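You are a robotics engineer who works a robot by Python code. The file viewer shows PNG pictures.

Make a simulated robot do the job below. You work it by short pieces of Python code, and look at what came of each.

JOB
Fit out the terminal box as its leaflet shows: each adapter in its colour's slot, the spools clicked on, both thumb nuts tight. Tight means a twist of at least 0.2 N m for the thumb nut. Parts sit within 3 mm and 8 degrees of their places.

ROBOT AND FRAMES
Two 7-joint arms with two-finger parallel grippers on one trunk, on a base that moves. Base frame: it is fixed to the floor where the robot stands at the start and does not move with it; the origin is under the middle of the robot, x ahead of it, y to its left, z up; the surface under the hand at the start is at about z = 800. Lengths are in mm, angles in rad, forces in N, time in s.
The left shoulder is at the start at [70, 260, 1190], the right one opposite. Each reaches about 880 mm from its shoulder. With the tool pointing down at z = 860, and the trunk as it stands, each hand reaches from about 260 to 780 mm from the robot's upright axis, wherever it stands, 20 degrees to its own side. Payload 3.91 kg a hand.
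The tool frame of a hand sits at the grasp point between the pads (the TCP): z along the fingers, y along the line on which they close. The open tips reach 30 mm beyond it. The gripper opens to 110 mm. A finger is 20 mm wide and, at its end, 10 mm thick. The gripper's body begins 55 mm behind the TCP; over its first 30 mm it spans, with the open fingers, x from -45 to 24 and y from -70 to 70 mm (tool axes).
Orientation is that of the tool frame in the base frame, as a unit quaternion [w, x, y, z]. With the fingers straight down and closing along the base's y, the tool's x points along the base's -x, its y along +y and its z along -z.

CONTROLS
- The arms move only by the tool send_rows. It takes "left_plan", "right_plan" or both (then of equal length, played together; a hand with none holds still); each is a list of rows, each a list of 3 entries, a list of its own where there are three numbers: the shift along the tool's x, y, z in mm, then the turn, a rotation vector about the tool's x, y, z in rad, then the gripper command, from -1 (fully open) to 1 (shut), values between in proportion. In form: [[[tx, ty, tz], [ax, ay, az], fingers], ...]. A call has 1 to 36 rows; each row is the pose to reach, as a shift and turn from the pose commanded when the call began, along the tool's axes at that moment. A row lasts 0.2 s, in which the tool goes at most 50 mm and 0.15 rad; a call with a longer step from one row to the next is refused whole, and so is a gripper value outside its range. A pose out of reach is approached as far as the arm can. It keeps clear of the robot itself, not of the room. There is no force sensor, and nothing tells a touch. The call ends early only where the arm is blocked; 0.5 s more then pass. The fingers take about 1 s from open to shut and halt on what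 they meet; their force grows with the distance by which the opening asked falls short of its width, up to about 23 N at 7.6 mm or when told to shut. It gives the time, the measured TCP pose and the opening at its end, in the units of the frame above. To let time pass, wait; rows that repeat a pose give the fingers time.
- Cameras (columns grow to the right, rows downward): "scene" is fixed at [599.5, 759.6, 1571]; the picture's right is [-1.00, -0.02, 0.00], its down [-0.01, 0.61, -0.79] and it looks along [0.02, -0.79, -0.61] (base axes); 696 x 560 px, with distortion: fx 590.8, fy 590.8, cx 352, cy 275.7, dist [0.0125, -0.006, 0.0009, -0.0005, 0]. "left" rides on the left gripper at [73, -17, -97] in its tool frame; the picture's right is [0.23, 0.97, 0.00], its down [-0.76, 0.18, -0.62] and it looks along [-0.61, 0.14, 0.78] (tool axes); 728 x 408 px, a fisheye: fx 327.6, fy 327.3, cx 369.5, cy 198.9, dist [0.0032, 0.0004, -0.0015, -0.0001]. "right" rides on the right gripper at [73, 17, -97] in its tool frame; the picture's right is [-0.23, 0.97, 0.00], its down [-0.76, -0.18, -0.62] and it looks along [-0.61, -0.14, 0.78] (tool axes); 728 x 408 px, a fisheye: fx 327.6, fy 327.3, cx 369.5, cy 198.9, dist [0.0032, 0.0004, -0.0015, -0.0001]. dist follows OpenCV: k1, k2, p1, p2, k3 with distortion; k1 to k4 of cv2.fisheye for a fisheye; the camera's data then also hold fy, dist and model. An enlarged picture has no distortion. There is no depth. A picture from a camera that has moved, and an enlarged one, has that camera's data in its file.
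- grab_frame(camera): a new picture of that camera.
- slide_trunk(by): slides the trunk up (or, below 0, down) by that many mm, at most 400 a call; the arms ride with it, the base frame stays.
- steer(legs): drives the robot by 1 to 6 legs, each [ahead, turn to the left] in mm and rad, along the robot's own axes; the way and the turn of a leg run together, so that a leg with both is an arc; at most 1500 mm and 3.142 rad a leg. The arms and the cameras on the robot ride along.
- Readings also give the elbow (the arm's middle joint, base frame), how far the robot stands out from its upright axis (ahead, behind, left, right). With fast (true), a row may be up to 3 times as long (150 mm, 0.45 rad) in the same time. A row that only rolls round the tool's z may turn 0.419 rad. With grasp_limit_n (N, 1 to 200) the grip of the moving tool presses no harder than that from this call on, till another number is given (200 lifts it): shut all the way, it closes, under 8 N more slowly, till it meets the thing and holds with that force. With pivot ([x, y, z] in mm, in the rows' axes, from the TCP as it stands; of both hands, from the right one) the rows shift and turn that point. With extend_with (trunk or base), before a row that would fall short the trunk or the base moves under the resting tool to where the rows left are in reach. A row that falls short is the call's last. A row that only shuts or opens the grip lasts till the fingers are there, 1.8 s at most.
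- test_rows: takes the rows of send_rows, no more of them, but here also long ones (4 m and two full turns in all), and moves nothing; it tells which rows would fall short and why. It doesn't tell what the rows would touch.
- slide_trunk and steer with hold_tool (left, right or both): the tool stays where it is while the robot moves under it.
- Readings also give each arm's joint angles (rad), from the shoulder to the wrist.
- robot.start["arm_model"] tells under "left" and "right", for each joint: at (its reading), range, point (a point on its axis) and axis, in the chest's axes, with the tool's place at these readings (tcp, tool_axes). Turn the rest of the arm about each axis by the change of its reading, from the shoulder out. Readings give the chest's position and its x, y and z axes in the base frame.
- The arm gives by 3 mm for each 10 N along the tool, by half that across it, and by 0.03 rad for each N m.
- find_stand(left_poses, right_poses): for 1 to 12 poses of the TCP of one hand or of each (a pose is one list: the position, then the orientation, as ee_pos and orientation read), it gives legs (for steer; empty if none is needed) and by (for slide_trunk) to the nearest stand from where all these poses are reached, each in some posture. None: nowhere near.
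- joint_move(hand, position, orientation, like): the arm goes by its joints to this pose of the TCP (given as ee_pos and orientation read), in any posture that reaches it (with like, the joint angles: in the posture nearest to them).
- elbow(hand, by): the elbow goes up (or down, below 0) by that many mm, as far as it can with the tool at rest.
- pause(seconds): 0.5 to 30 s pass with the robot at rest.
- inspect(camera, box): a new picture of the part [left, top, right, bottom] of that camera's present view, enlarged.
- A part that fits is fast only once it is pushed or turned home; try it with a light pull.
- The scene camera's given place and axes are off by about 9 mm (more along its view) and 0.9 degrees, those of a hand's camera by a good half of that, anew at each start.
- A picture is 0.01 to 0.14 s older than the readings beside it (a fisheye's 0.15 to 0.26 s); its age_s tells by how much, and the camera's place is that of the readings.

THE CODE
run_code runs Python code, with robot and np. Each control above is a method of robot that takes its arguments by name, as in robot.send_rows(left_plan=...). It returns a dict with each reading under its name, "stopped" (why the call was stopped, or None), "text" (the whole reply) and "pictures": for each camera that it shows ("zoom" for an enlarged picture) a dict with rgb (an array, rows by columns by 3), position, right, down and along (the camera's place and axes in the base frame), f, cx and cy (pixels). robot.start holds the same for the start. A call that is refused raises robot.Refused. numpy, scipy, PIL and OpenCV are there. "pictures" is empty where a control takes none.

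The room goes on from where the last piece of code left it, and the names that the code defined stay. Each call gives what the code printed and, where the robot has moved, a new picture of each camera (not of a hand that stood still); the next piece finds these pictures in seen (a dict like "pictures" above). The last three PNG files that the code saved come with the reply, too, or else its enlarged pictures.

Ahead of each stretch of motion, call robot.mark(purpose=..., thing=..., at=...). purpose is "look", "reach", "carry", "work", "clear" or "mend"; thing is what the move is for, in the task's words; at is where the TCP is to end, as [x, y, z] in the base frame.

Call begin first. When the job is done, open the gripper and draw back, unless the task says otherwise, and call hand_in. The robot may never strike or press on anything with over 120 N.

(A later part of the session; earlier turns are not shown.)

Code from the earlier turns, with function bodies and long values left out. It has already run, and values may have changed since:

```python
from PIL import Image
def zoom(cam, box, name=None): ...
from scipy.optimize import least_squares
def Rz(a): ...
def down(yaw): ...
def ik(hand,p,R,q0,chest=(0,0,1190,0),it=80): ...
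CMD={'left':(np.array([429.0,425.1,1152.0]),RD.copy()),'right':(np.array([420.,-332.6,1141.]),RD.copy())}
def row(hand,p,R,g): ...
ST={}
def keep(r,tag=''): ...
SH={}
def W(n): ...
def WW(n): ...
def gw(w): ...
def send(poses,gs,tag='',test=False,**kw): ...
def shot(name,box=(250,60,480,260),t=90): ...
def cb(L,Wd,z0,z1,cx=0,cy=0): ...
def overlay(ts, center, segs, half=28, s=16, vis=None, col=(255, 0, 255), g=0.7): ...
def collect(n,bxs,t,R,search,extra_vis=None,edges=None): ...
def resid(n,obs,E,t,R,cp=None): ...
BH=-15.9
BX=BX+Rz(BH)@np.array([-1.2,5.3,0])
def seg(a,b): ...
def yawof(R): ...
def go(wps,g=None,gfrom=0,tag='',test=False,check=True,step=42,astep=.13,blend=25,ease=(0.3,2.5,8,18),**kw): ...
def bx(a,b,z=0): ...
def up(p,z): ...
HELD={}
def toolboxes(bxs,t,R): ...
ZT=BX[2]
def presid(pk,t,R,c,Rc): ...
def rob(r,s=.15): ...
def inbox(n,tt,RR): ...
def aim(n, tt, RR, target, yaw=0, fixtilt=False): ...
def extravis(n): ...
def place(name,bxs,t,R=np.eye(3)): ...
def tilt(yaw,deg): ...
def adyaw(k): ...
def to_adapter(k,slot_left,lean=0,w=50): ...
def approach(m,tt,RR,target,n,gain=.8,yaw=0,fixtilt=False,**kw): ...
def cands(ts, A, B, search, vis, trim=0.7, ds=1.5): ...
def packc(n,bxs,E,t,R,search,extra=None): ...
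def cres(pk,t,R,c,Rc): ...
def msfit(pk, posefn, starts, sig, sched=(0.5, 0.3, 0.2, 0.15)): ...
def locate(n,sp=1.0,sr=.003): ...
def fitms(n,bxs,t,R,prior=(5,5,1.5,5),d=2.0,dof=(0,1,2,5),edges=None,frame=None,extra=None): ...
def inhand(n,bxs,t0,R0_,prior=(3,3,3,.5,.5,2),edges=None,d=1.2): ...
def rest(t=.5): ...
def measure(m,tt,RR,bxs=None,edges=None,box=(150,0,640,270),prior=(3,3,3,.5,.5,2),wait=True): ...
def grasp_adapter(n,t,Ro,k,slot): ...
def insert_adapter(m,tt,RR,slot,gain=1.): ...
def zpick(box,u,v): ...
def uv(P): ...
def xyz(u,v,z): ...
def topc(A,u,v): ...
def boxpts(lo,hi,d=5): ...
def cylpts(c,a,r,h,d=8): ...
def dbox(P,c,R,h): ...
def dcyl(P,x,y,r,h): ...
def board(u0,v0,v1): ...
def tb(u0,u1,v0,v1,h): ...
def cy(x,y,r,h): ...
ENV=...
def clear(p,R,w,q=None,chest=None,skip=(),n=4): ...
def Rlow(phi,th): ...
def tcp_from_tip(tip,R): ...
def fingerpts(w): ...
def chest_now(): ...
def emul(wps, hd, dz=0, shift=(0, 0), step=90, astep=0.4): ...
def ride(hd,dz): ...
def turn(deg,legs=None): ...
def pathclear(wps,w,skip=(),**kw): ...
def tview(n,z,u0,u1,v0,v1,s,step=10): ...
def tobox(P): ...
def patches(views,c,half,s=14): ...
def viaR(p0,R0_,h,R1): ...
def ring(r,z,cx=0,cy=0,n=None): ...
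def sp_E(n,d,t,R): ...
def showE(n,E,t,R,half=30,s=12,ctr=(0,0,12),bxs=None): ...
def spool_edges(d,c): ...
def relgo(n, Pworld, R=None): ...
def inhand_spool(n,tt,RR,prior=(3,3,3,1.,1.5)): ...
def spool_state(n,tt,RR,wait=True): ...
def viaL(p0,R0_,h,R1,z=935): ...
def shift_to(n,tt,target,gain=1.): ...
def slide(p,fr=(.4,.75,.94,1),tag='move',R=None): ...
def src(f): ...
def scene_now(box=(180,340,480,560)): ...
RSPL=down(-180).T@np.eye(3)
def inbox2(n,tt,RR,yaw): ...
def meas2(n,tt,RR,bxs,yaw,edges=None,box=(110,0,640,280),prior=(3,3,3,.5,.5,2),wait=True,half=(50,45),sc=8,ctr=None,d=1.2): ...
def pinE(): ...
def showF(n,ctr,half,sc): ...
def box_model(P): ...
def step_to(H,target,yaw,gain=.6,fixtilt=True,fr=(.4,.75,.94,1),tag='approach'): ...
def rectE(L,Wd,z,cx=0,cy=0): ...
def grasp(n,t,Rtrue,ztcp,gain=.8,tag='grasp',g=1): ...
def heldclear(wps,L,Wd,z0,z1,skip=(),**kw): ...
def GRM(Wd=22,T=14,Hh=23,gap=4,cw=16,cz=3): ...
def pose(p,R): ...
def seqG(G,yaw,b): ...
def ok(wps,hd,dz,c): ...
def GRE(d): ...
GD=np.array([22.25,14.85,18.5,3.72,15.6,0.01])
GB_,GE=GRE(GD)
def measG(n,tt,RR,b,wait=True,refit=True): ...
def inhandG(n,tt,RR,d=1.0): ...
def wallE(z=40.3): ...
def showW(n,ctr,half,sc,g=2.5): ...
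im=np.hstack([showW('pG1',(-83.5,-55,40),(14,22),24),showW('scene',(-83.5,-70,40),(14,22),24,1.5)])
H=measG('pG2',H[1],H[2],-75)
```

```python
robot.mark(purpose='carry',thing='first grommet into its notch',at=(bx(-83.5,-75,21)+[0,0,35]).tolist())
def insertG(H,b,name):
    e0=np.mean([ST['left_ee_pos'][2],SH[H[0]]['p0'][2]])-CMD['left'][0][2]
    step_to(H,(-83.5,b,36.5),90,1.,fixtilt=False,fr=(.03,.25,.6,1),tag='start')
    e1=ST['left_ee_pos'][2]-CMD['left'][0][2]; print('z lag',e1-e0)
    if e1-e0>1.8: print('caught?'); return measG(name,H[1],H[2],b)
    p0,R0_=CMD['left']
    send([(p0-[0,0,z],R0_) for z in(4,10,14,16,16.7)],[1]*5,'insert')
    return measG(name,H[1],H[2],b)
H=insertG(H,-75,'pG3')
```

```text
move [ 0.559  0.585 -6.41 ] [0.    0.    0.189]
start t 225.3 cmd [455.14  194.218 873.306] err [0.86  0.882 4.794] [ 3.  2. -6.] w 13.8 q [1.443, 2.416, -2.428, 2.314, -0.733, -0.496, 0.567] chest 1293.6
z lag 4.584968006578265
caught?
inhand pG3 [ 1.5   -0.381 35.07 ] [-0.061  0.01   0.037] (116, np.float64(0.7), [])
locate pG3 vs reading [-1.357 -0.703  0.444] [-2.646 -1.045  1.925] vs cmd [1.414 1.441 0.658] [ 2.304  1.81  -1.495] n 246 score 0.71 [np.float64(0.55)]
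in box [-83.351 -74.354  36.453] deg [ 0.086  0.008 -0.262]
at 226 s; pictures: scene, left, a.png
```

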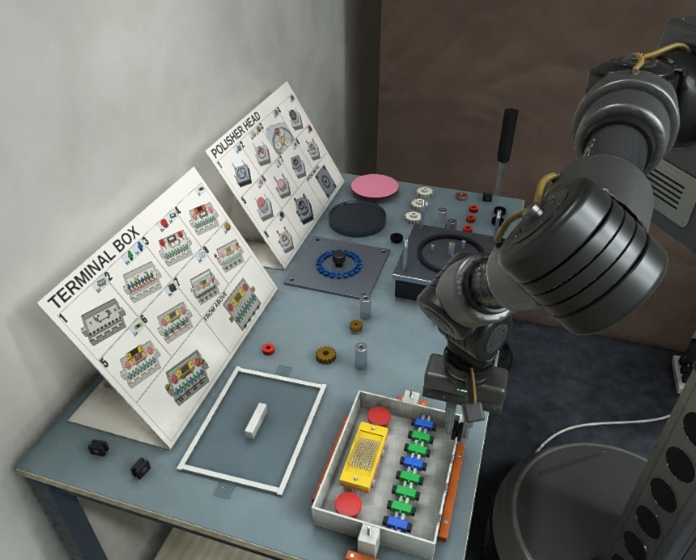

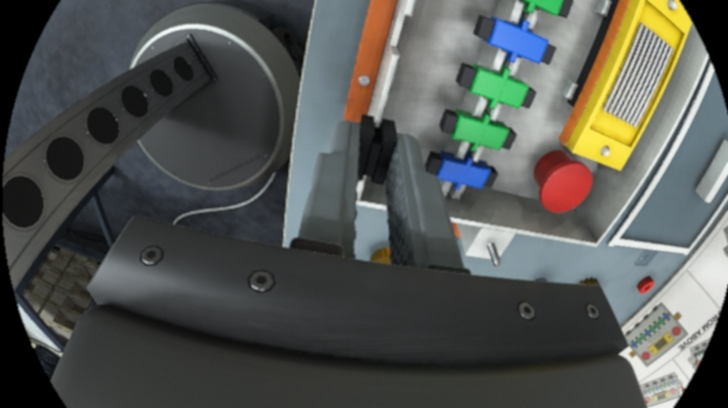

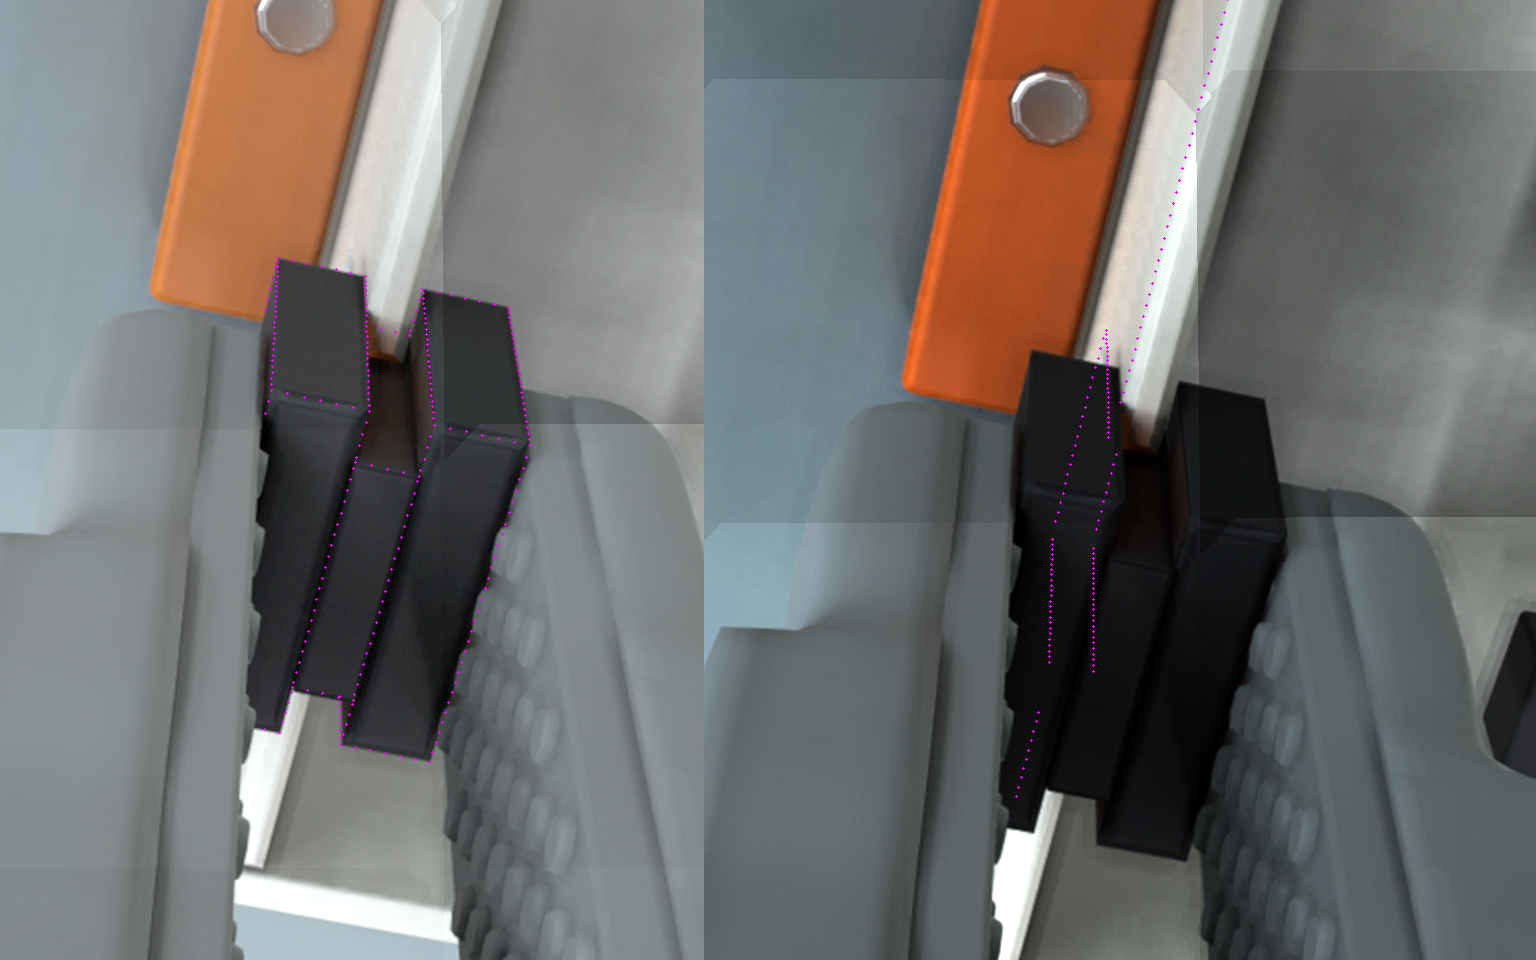

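```python
step_to(H,(-83.5,-74.7,19.8),90,1.,fixtilt=False,fr=(.2,.55,.82,.96,1),tag='insert')
H=measG('pG4',H[1],H[2],-75)
```

```text
move [ -0.23   -0.292 -16.653] [0.    0.    0.262]
insert t 226.9 cmd [454.911 193.926 856.653] err [2.489 1.074 4.647] [ 6. -1.  1.] w 13.8 q [1.504, 2.41, -2.491, 2.271, -0.716, -0.515, 0.545] chest 1293.0
inhand pG4 [ 1.503 -0.384 35.084] [-0.048 -0.071 -0.062] (114, np.float64(0.62), [])
locate pG4 vs reading [-0.675  0.23  -0.601] [ 0.173 -0.939 -0.426] vs cmd [1.231 1.828 4.039] [ 5.68  -1.48   0.608] n 228 score 0.78 [np.float64(0.54)]
in box [-83.708 -74.228  23.173] deg [ 0.252 -0.17   0.182]
at 227 s; pictures: scene, left, a.png
```

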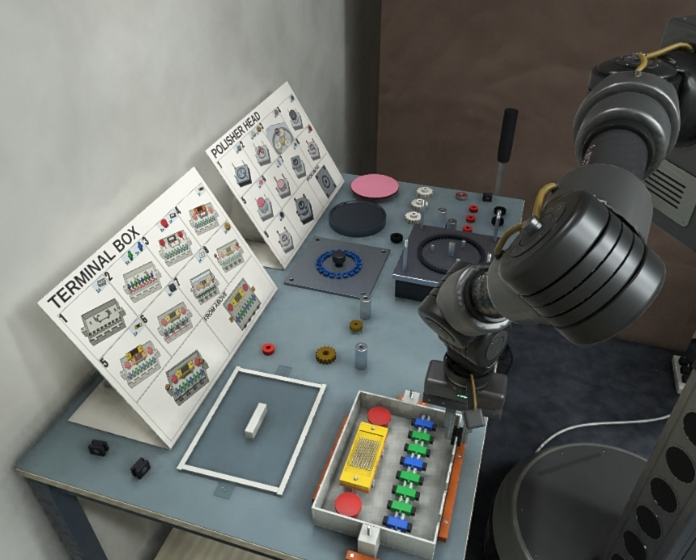

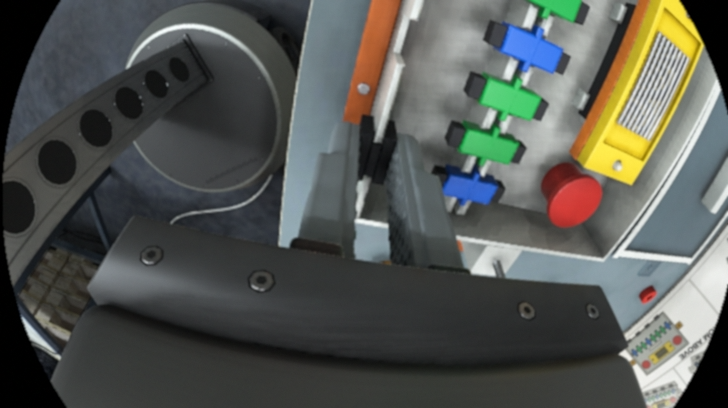

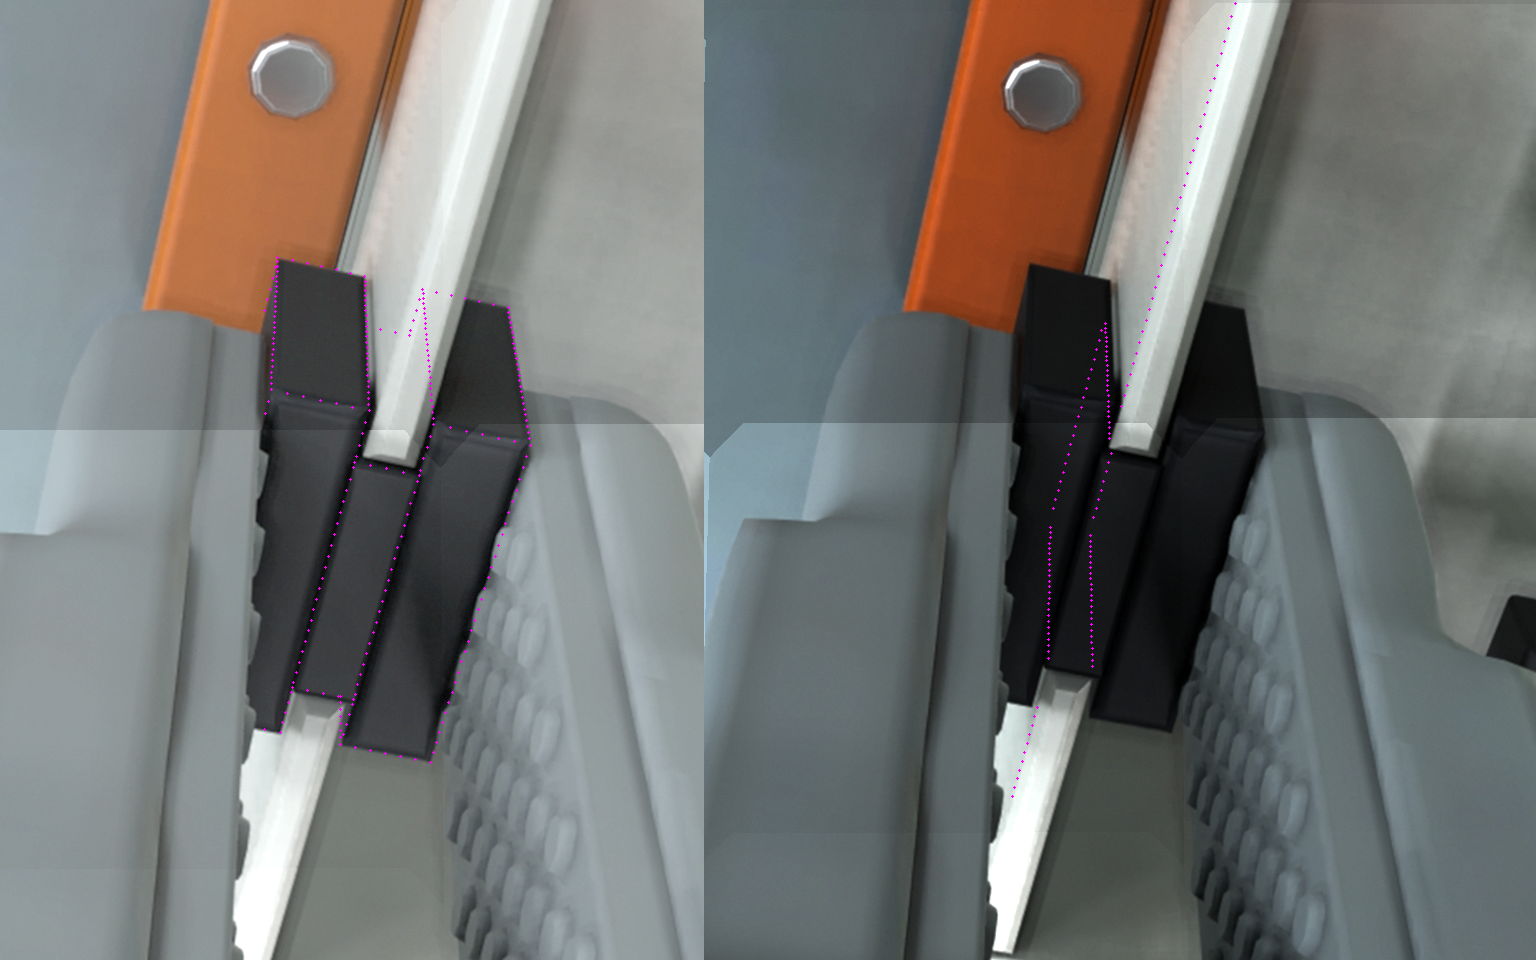

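```python
GD0=GD.copy(); GD=np.r_[GD0[:5]*1.014,0.01]; GB_,GE=GRE(GD)
place('g1',[cb(15,22.5,0,19)],[-83.5,-75,21]); ENV.pop('grom',None)
p0,R0_=CMD['left']
tG=np.array([290.0,-579.2,ZT]); yG=-6.05
h=tG+[0,0,30+27]-[0.8,2.2,-2.0]; R1=down(yG-180)
wps=[(up(p0,900),R0_),((500,175,915),down(-107)),((600,60,925),down(-114)),((612,-150,935),down(-130)),((530,-400,935),down(-158)),((h[0]+28,h[1]+18,915),down(-183)),(up(h,890),R1),(h,R1)]
go(wps,g=gw(32),test=True,blend=30,step=45); pathclear(wps,32,skip=('box','gromR'),blend=30,step=45)
```

```text
28 rows: every row is in reach
28 rows; least clearances [('studR', 26.0), ('table', 29.0), ('bn2', 36.6), ('st4', 38.3), ('rr3', 40.3)] end q [ 1.343 -0.292 -2.372  0.299 -1.067  0.596  0.377]
at 227 s; pictures: scene
```

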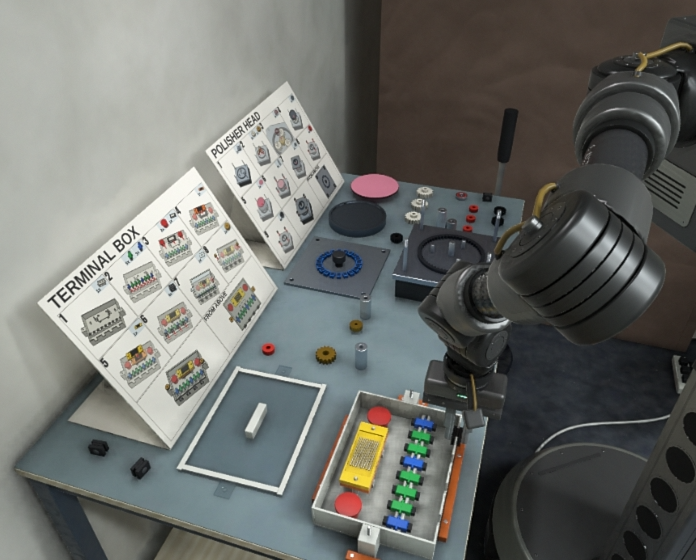

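```python
for extra in([0,0,-21],[0,-10,-21],[0,-20,-21],[0,-30,-21],[0,-45,-21]):
    print(extra,robot.test_rows(left_plan=[row('left',p,R,0) for p,R in wps+[(h+extra,R1)]])['text'])
for dz in(0,-30,-60):
    ch=chest_now()+[0,0,dz,0]; q=np.array([1.395,0.101,-1.96,1.056,-1.136,0.04,0.518])
    for f in np.linspace(0,1,8): q,e=ik('left',np.array([312,-512,847])*(1-f)+f*(h-[0,0,21]),R1,q,ch)
    print(dz,q,e)
```

```text
[0, 0, -21] every row is in reach
[0, -10, -21] left hand would fall short: row 9 (row 9: joint 3 at its end (1 is at the shoulder); short by 10.0 mm and 0.0 rad; another posture of the arm reaches the last pose; with extend_with the robot looks for a place from which the rows are in reach)
[0, -20, -21] left hand would fall short: row 9 (row 9: joint 3 at its end (1 is at the shoulder); short by 19.0 mm and 0.0 rad; another posture of the arm reaches the last pose; with extend_with the robot looks for a place from which the rows are in reach)
[0, -30, -21] left hand would fall short: row 9 (row 9: joint 3 at its end (1 is at the shoulder); short by 27.0 mm and 0.0 rad; another posture of the arm reaches the last pose; with extend_with the robot looks for a place from which the rows are in reach)
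[0, -45, -21] left hand would fall short: row 9 (row 9: joint 3 at its end (1 is at the shoulder); short by 42.0 mm and 0.0 rad; the last pose is in reach with the trunk moved by -50.0 mm; with extend_with the robot looks for a place from which the rows are in reach)
0 [ 1.302 -0.31  -2.539  0.281 -0.937  0.706  0.5  ] 0.013324618576977709
-30 [ 1.366 -0.274 -2.295  0.33  -1.11   0.536  0.344] 0.04458902339305153
-60 [ 1.44  -0.204 -2.12   0.478 -1.193  0.39   0.33 ] 0.04179561440008257
at 227 s; pictures: scene
```

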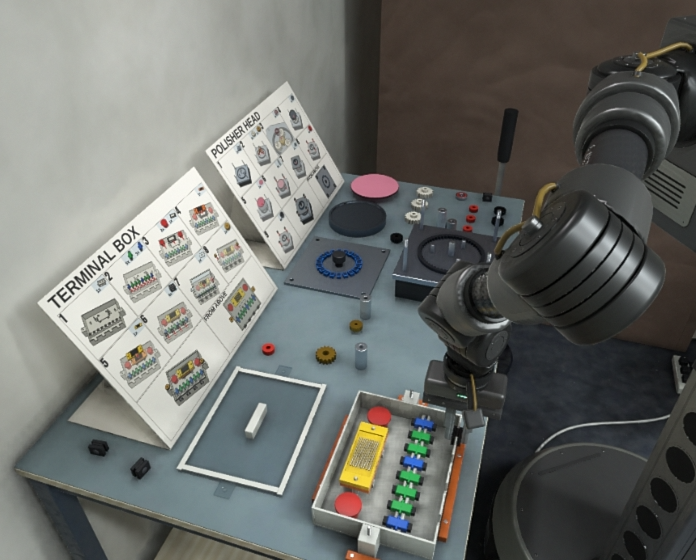

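```python
r=robot.grab_frame(camera='right')['pictures']['right']; Image.fromarray(r['rgb']).save('r.png'); print(r['position'],r['along'],r['right'],r['down'])
print(emul([(p+np.array([0,0,-60]) if 0 else p,R) for p,R in [(np.array([530,-400,875]),down(-158)),(h,R1),(h+[0,-15,-21],R1)]],chest_now()[3],-60))
```

```text
[-175.  -436.7 1328. ] [ 0.08  -0.618 -0.782] [ 0.992  0.128 -0.   ] [ 0.1   -0.775  0.624]
every row is in reach
at 227 s; pictures: scene, r.png
```

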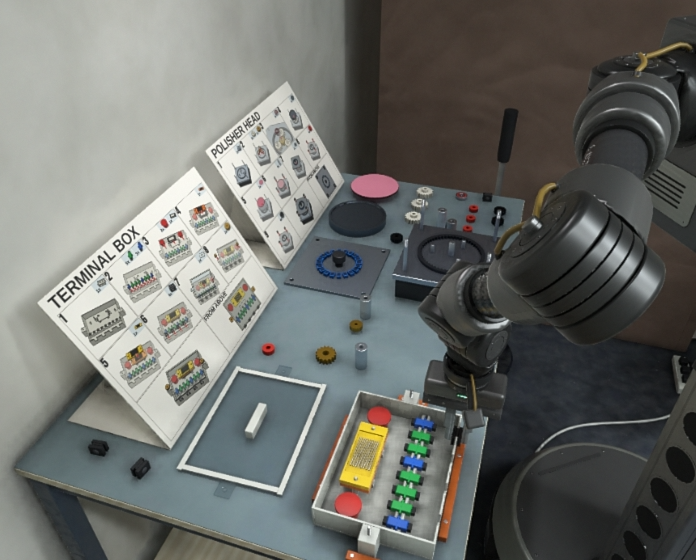

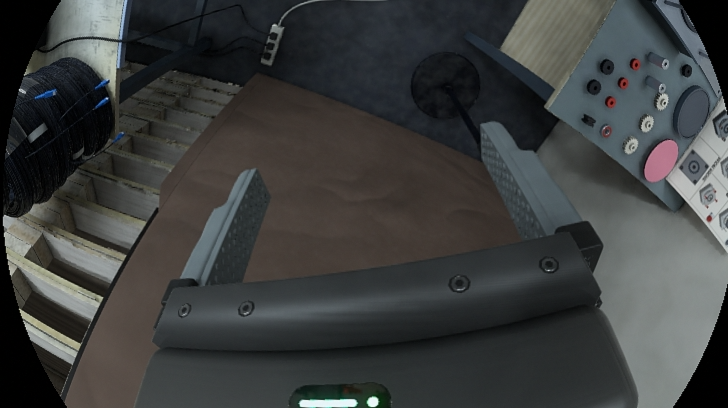

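```python
def trunk(by):
    z0=ST['chest position'][2]; r=keep(robot.slide_trunk(by=float(by)),'trunk'); CMD['left']=(CMD['left'][0]+[0,0,by],CMD['left'][1])
    print('trunk',z0,'->',r['chest position'][2],'err',np.array(r['left_ee_pos'])-CMD['left'][0],r['clock']); return r
h2=h+[0,0,55]
wps=[(up(p0,900),R0_),((500,175,915),down(-107)),((600,60,925),down(-114)),((612,-150,935),down(-130)),((530,-400,935),down(-158)),((h[0]+40,h[1]+28,922),down(-183)),(h2,R1)]
robot.mark(purpose='clear',thing='first grommet',at=up(p0,900).tolist())
send([(p0+[0,0,2.5],R0_),(p0+[0,0,2.5],R0_)],[1,gw(23)],'open')
robot.mark(purpose='reach',thing='second grommet',at=h.tolist())
go(wps,g=gw(32),gfrom=1.2,tag='to grommet 2',blend=30,step=45,ease=(2,8,18))
trunk(-55)
rest(); shot('sG2',(300,70,450,220),80)
t,R,q=fitms('sG2',GB_,tG,Rz(yG),(4,4,2,4),3,edges=GE); print(t,yawof(R),q,SH['sG2']['p'])
Image.fromarray(showE('sG2',GE,t,R,22,22,(0,0,11),GB_)).save('a.png')
zoom('scene',[425,385,495,455],'b.png');
```

```text
open t 228.0 cmd [454.911 193.926 859.153] err [ 1.589  1.874 -0.553] [ 6. -1.  1.] w 23.0 q [1.508, 2.409, -2.498, 2.274, -0.716, -0.524, 0.546] chest 1292.9
to grommet 2 t 233.7 cmd [ 289.2   -581.4    916.445] err [ 0.1    1.6   -2.545] [ 0.  0. -0.] w 32.2 q [1.487, -0.155, -2.086, 0.602, -1.199, 0.358, 0.384] chest 1290.6
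trunk 1290.6 -> 1238.9 err [ 0.1    1.7   -0.945] 235.0
[ 290.413 -577.725  802.974] -5.981468621343037 (157, np.float64(0.68), [np.float64(0.3)]) [ 289.299 -579.441  859.548]
at 236 s; pictures: scene, right, left, a.png, b.png
```

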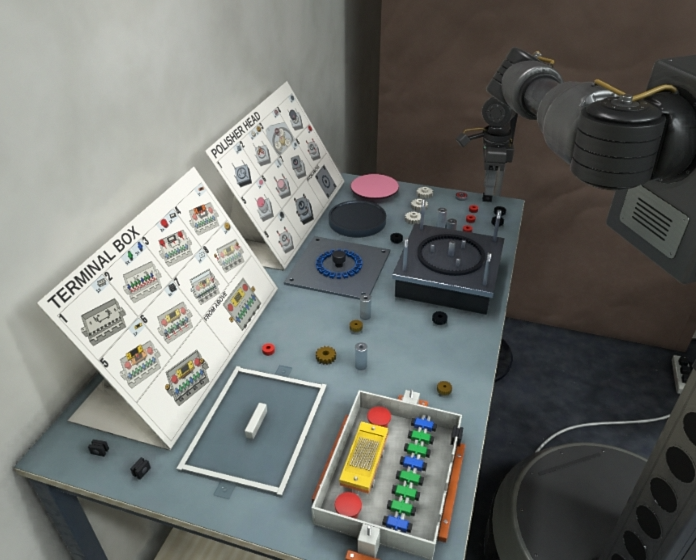

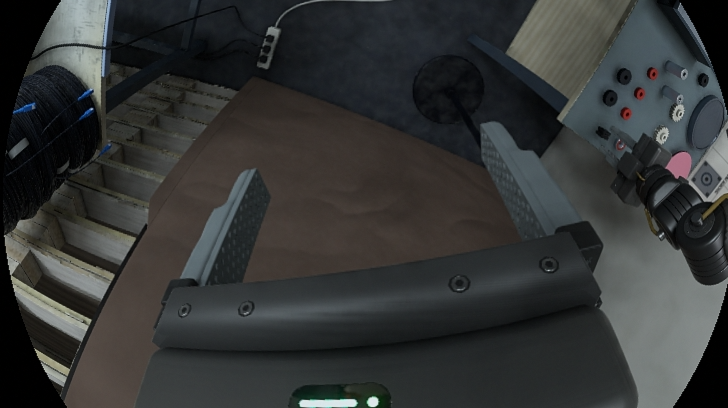

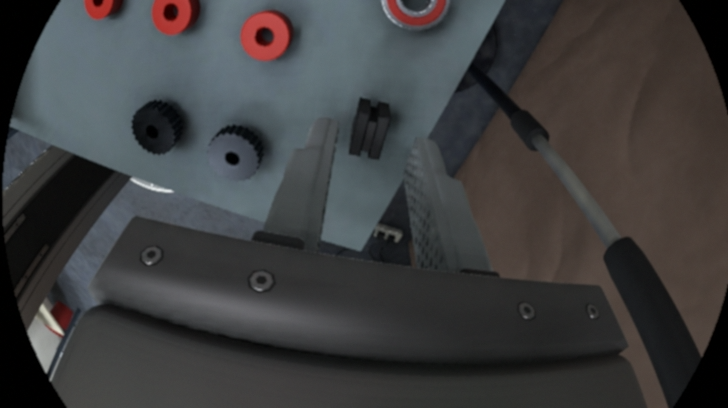

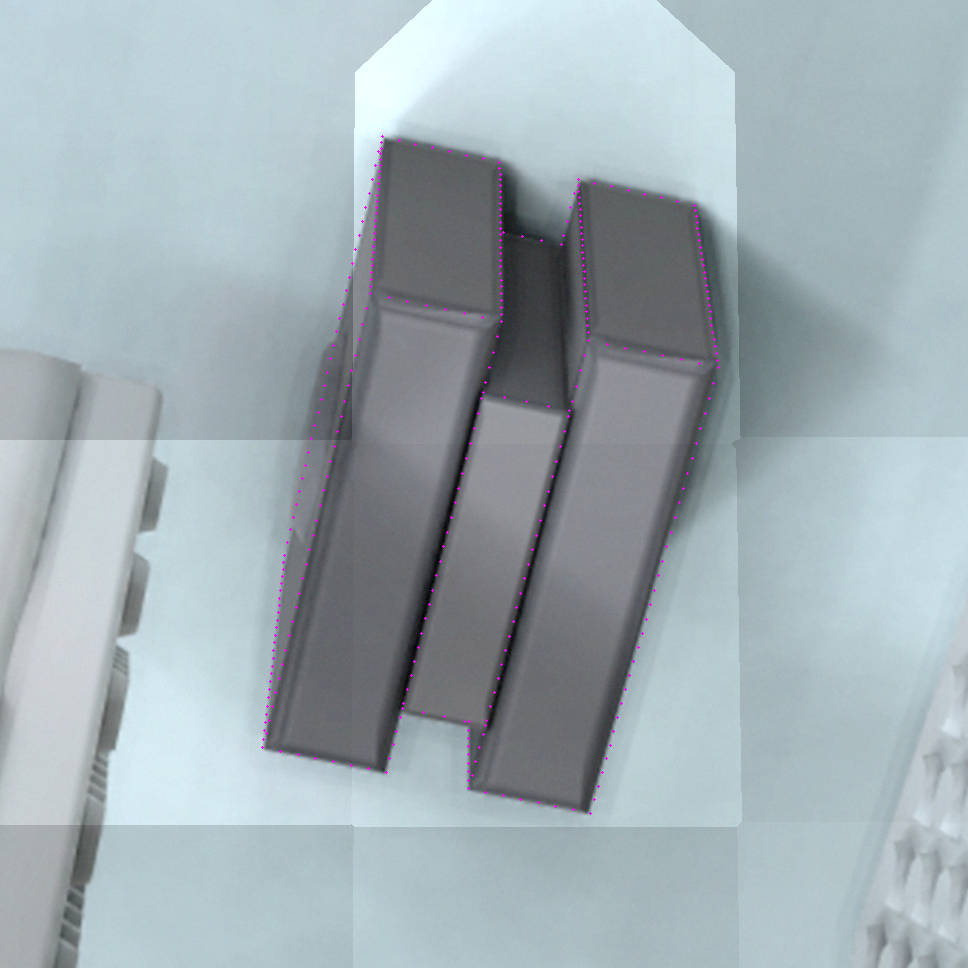

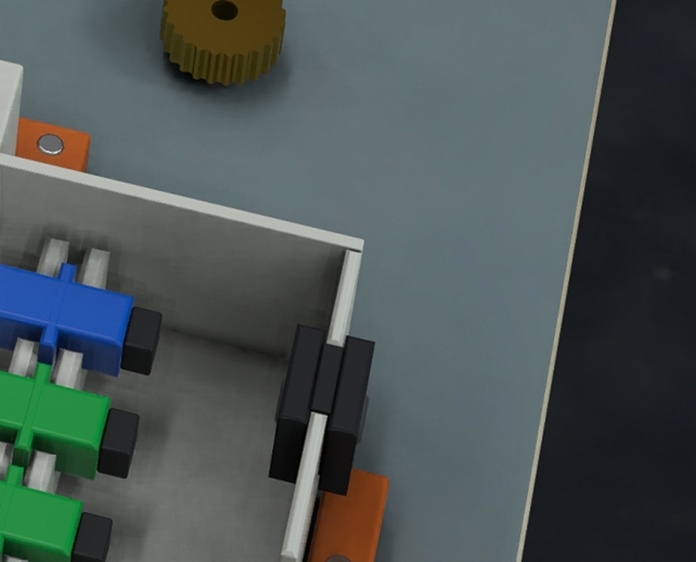

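```python
robot.mark(purpose='reach',thing='second grommet',at=(t+[0,0,36.5]).tolist())
grasp('sG2',t,down(yawof(R)-180),36.5,.9,'grasp grommet')
assert 13<ST['left_width']<15
shot('gG2',(320,90,430,220),70)
tt,RR=inhand('gG2',GB_,[0,0,36.5],RSPL,prior=(3,3,3,.3,.3,.5),d=2,edges=GE)
s=SH['gG2']; Image.fromarray(showE('gG2',GE,s['p']+s['R']@tt,s['R']@RR,19,26,(0,0,10),GB_)).save('b.png')
R1=down(BH-90); h=bx(-83.5,-25,45.5)-R1@tt-[1.3,1.4,0.5]
robot.mark(purpose='carry',thing='second grommet',at=h.tolist())
trunk(55)
p0,R0_=CMD['left']
wps=[((p0[0]+40,p0[1]+35,922),down(-183)),((530,-400,938),down(-158)),((612,-150,935),down(-130)),((600,80,925),down(-114)),(up(h,912)+[14,-10,0],R1),(up(h,897),R1),(h,R1)]
pathclear(wps,14,skip=('gromR',),blend=25,step=45); heldclear(wps,23,15,17,37,skip=('gromR',),blend=25)
go(wps,tag='to notch',blend=25,step=45)
H=measG('pG5',tt,RR,-25)
```

```text
shift [  1.114   1.716 -20.074] [-0.104 -0.009  0.085]
grasp grommet t 237.4 cmd [ 290.202 -579.856  841.37 ] err [-1.002  0.756 -4.17 ] [ 4.  0. -4.] w 13.8 q [1.442, -0.194, -2.166, 0.524, -1.148, 0.414, 0.38] chest 1238.9
inhand gG2 [ 1.574 -0.238 35.221] [-0.108  0.139 -0.117] (106, np.float64(0.65), [np.float64(0.38)])
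trunk 1238.9 -> 1293.3 err [-0.002 -0.244 -2.57 ] 238.7
27 rows; least clearances [('box', 9.2), ('studR', 30.5), ('sp1', 45.5), ('st4', 45.7), ('st2', 48.0)] end q [ 1.435  2.544 -2.357  2.208 -0.764 -0.368  0.398]
held [('box', 2.2), ('studR', 22.3), ('sp1', 38.6), ('sp4', 42.0), ('sp2', 44.4), ('pbase', 50.2)]
to notch t 244.6 cmd [468.256 241.857 882.665] err [ 1.444  1.743 -1.665] [ 3. -0. -2.] w 13.8 q [1.307, 2.433, -2.442, 2.208, -0.553, -0.356, 0.419] chest 1292.7
inhand pG5 [ 1.354 -0.199 35.417] [-0.095 -0.037  0.18 ] (106, np.float64(0.75), [])
locate pG5 vs reading [-0.893 -0.318  0.631] [ 0.252 -2.655 -0.125] vs cmd [0.647 1.206 0.153] [ 4.569 -2.894 -2.055] n 132 score 0.79 [np.float64(0.66)]
in box [-83.98  -25.399  44.964] deg [ 0.399 -0.292 -0.181]
at 245 s; pictures: scene, right, left, b.png, a.png
```

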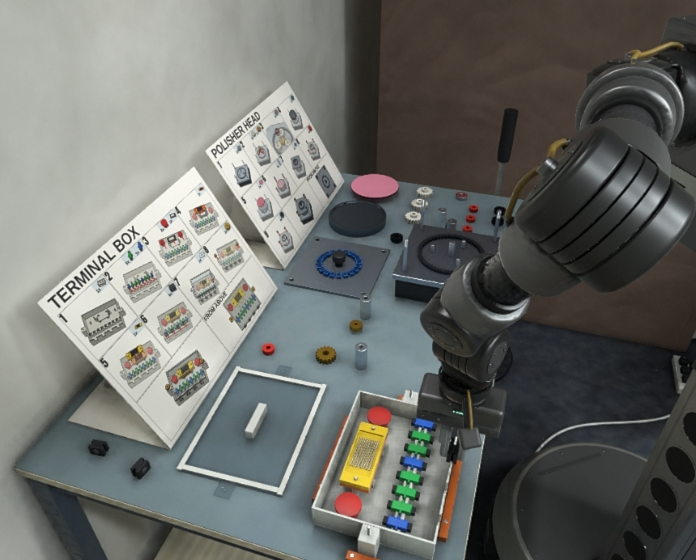

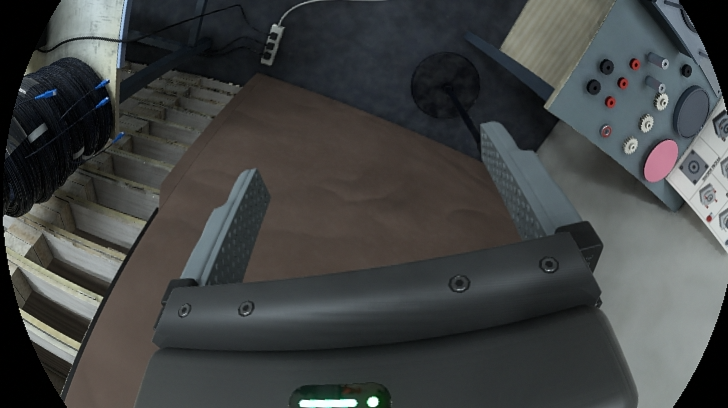

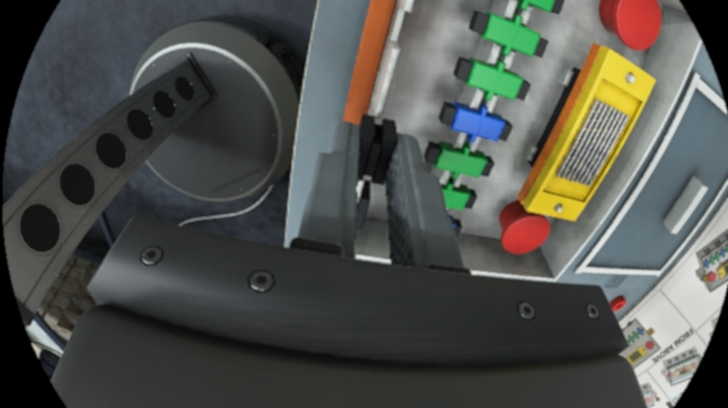

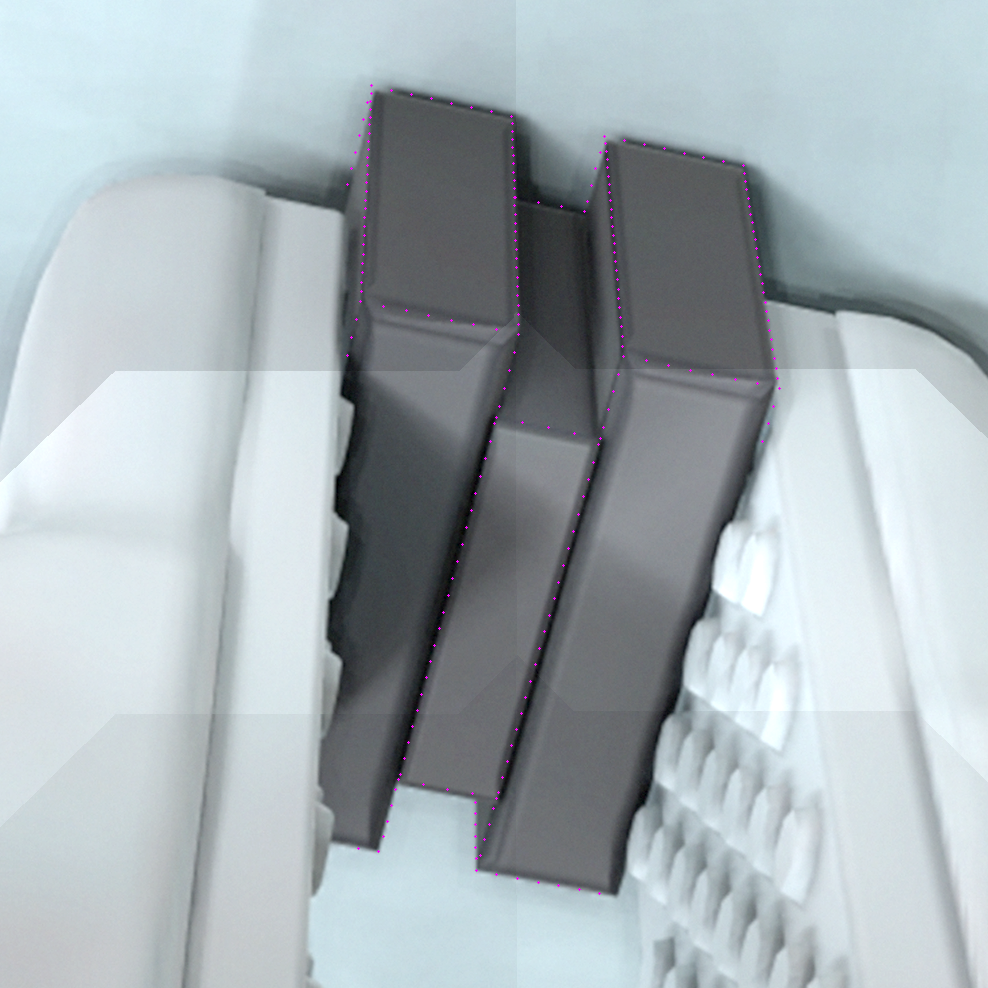

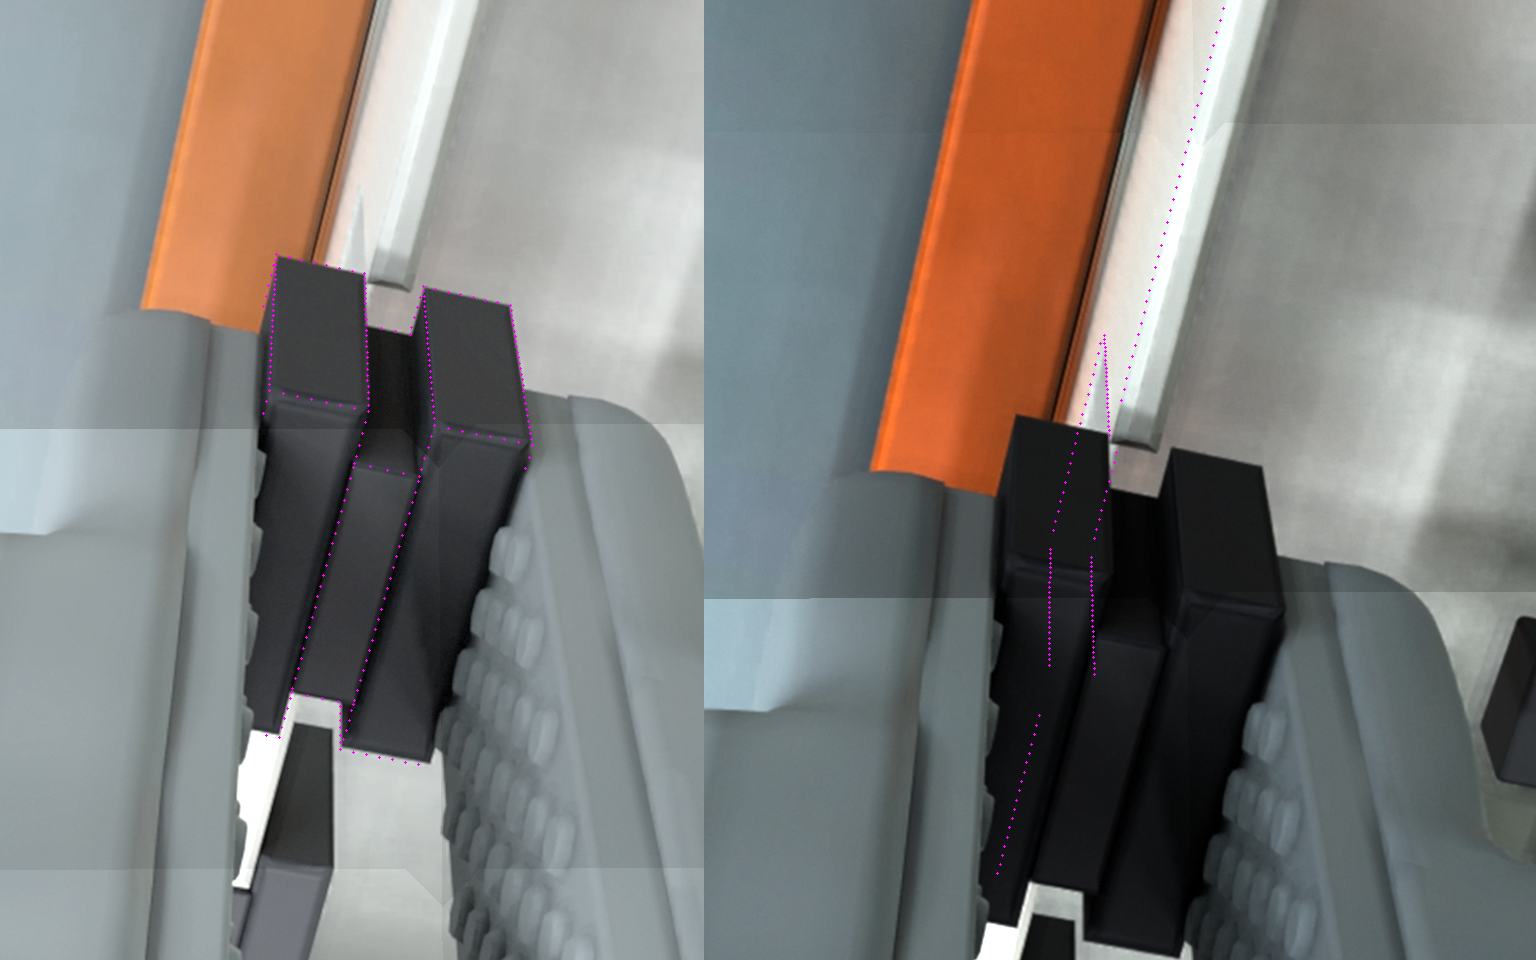

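```python
def GSE(d):
    Wd,T,Hh,gap,cw,_=d; E=[]
    # part frame: near end (camera side) is +x or -x, found by RSPL
    sx=np.sign((RSPL.T@[1,0,0])[0]); 
    for s_ in(1,-1):
        E+=[seg([sx*Wd/2,s_*gap/2,0],[sx*Wd/2,s_*T/2,0]),seg([-sx*Wd/2,s_*gap/2,Hh],[-sx*Wd/2,s_*T/2,Hh])]
        E+=[seg([sx*Wd/2,s_*gap/2,0],[sx*Wd/2,s_*gap/2,Hh*.4]),seg([sx*Wd/2,s_*T/2,0],[sx*Wd/2,s_*T/2,Hh*.45]),seg([-sx*Wd/2,s_*gap/2,Hh],[-sx*cw/2,s_*gap/2,Hh])]
    E+=[seg([sx*cw/2,-gap/2,0],[sx*cw/2,gap/2,0]),seg([-sx*cw/2,-gap/2,Hh],[-sx*cw/2,gap/2,Hh])]
    return E
def silfit(n,tt,d,free=False):
    s=SH[n]; B=GRM(*d); R=s['R']@RSPL; tt=np.array(tt,float)
    for srch in(.9,.5,.4):
        E=GSE(d); obs=collect(n,B,s['p']+s['R']@tt,R,srch,edges=E)
        f=lambda x:resid(n,obs,E,s['p']+s['R']@x,R)
        r=least_squares(f,tt,loss='soft_l1',f_scale=.08); tt=r.x
    print(n,tt,'rms',np.sqrt(np.mean(r.fun**2)).round(3),len(r.fun)); return tt
for n in('gG1','pG1','pG2','pG3','gG2','pG5'): silfit(n,[1.5,-.3,35.1],GD0)
t5=silfit('pG5',[1.5,-.3,35.1],GD0); s=SH['pG5']
Image.fromarray(showE('pG5',GSE(GD0),s['p']+s['R']@t5,s['R']@RSPL,19,26,(0,0,10),GRM(*GD0))).save('d.png')
```

```text
gG1 [ 1.835 -0.211 34.671] rms 0.067 38
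pG1 [ 1.741 -0.479 34.534] rms 0.092 36
pG2 [ 1.698 -0.461 34.624] rms 0.089 37
pG3 [ 1.756 -0.489 34.539] rms 0.1 34
gG2 [ 2.843 -0.628 32.828] rms 0.102 38
pG5 [ 2.178 -0.465 33.811] rms 0.092 37
pG5 [ 2.178 -0.465 33.811] rms 0.092 37
at 245 s; pictures: d.png
```

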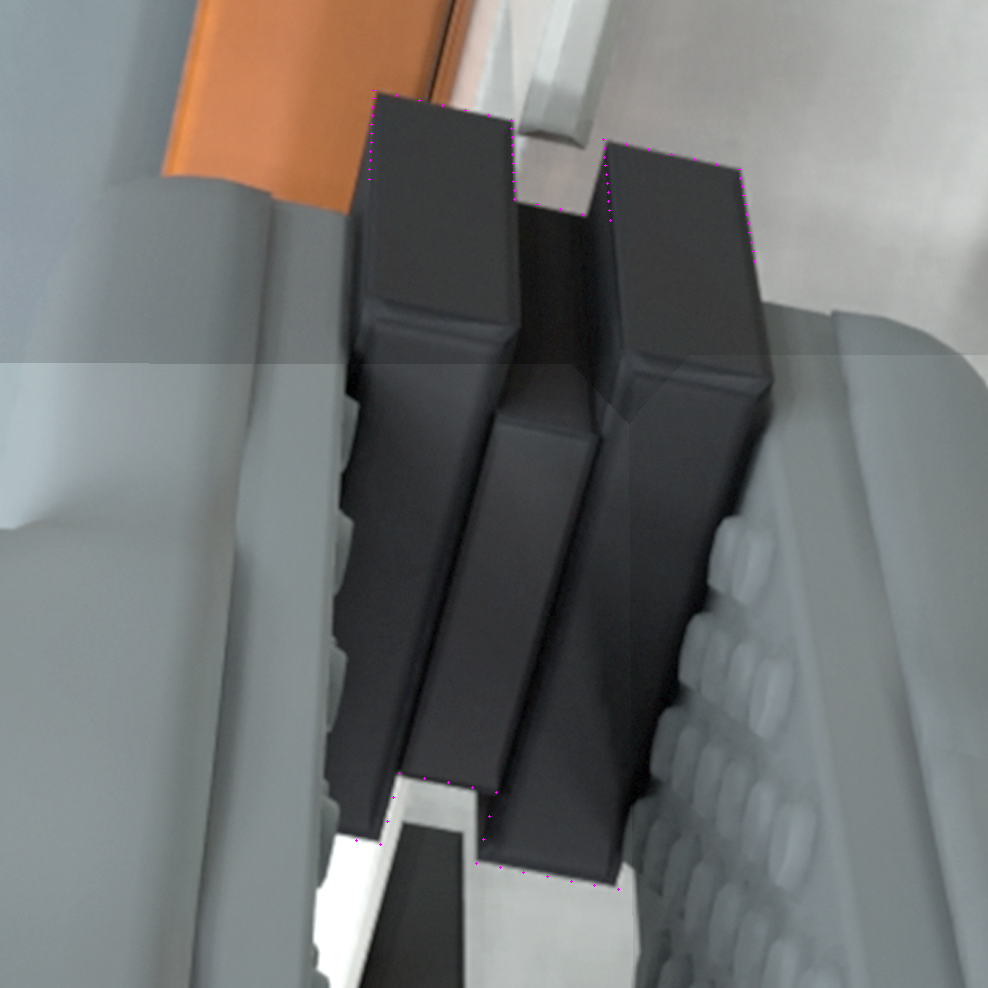

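```python
def inhandG(n,tt,RR,d=1.0):
    t2=silfit(n,tt,GD); HELD[n]=toolboxes(GB_,t2,RSPL); return t2,RSPL
tt,RR=inhandG('pG5',[1.17,-.23,35.68],RSPL); H=('pG5',tt,RR); print(inbox2(*H,90))
robot.mark(purpose='carry',thing='second grommet',at=(bx(-83.5,-25,42.3)+[0,0,35]).tolist())
step_to(H,(-83.5,-25,42.2),90,.8,fixtilt=False,fr=(.6,1))
H=measG('pG6',H[1],H[2],-25,refit=False)
```

```text
pG5 [ 1.244 -0.221 35.648] rms 0.094 37
(array([-84.002, -25.508,  44.733]), array([ 0.297, -0.089, -0.118]))
move [ 0.624  0.353 -2.533] [0.    0.    0.118]
approach t 245.8 cmd [468.754 242.139 880.132] err [2.646 1.761 0.668] [ 3. -0. -4.] w 13.8 q [1.316, 2.431, -2.449, 2.203, -0.553, -0.358, 0.415] chest 1292.8
locate pG6 vs reading [-0.943 -1.164 -0.853] [-0.099 -1.122 -0.617] vs cmd [0.407 1.065 0.31 ] [ 3.964 -2.46  -4.466] n 132 score 0.66 [np.float64(0.65)]
in box [-83.8   -25.327  42.356] deg [ 0.257 -0.074 -0.138]
at 246 s; pictures: scene, a.png
```

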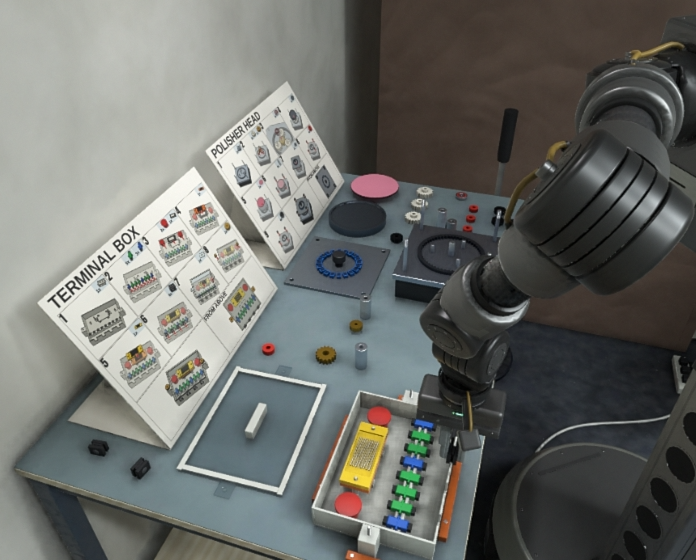

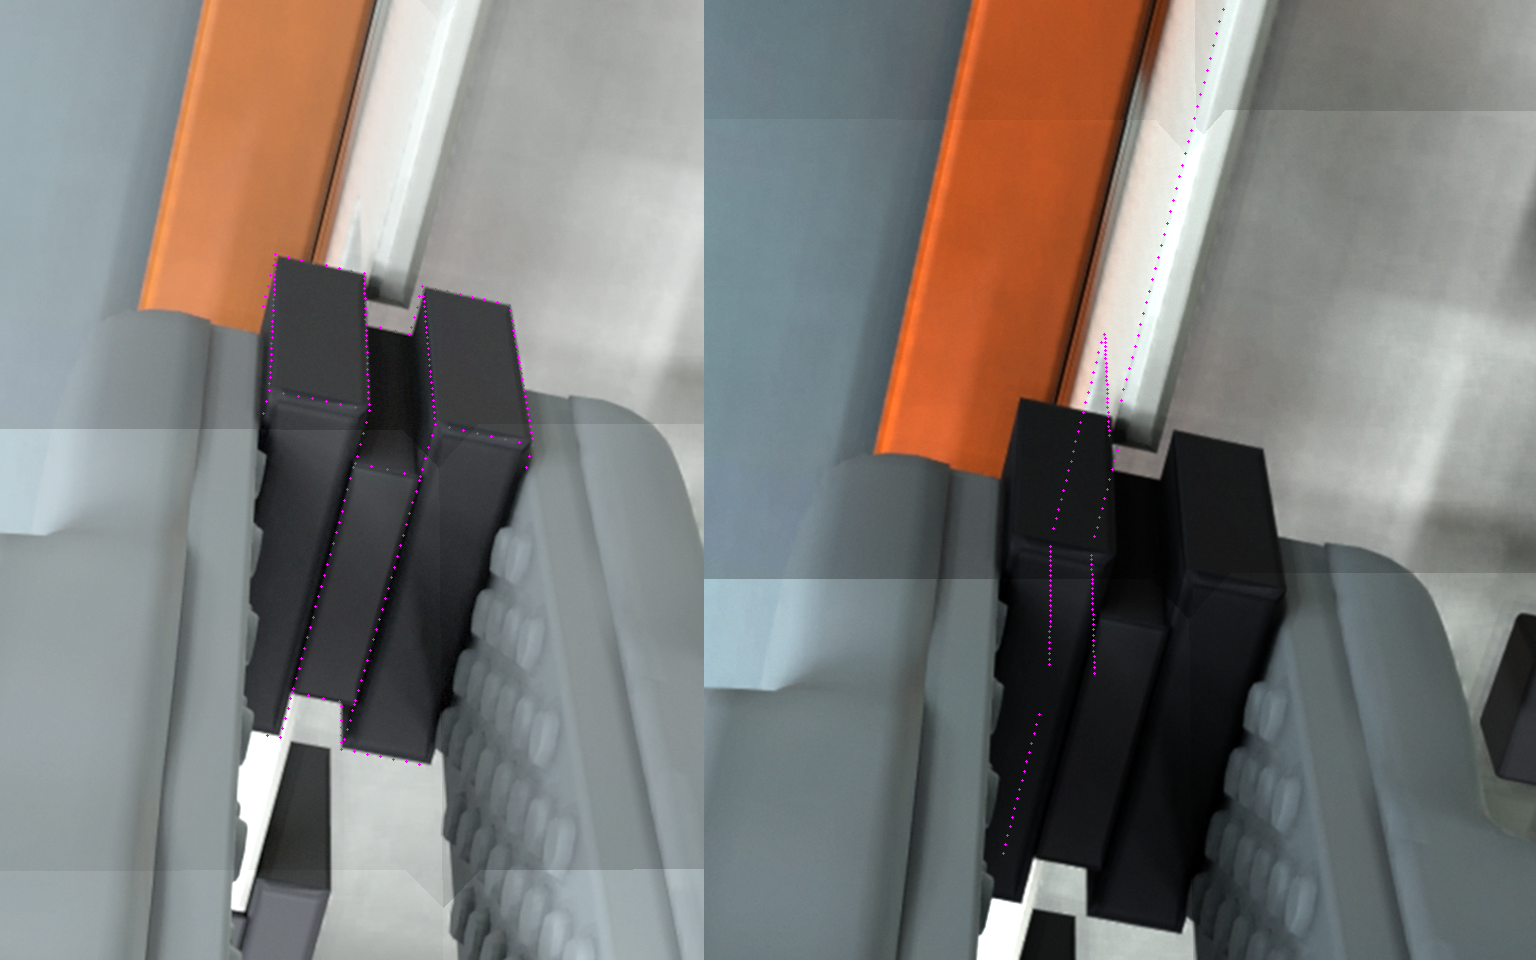

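```python
robot.mark(purpose='carry',thing='second grommet into its notch',at=(bx(-83.5,-25,21)+[0,0,36]).tolist())
step_to(H,(-83.5,-25.15,36.5),90,1.,fixtilt=False,fr=(.12,.4,.7,1),tag='start')
rest(); e=ST['left_ee_pos'][2]-CMD['left'][0][2]; print('lag',e)
if e<2.5:
    p0,R0_=CMD['left']
    send([(p0-[0,0,z],R0_) for z in(3.5,9.5,13.5,15.7,16.3)],[1]*5,'insert')
H=measG('pG7',H[1],H[2],-25,refit=False)
```

```text
move [ 0.34   0.089 -5.856] [0.    0.    0.138]
start t 247.4 cmd [469.094 242.228 874.277] err [ 1.606  1.372 -0.177] [ 4.  1. -7.] w 13.8 q [1.333, 2.428, -2.468, 2.19, -0.548, -0.363, 0.407] chest 1292.8
lag 0.02347547393503646
insert t 249.2 cmd [469.094 242.228 857.977] err [2.006 0.672 1.923] [ 3. -0. -7.] w 13.8 q [1.382, 2.416, -2.513, 2.155, -0.539, -0.375, 0.393] chest 1292.9
locate pG7 vs reading [-1.628  0.663 -0.099] [ 0.306 -2.59  -1.956] vs cmd [0.678 0.947 1.937] [ 5.268 -3.818 -8.165] n 158 score 0.76 [np.float64(0.69)]
in box [-83.167 -25.132  21.829] deg [ 0.35  -0.13  -0.212]
at 250 s; pictures: scene, left, a.png
```

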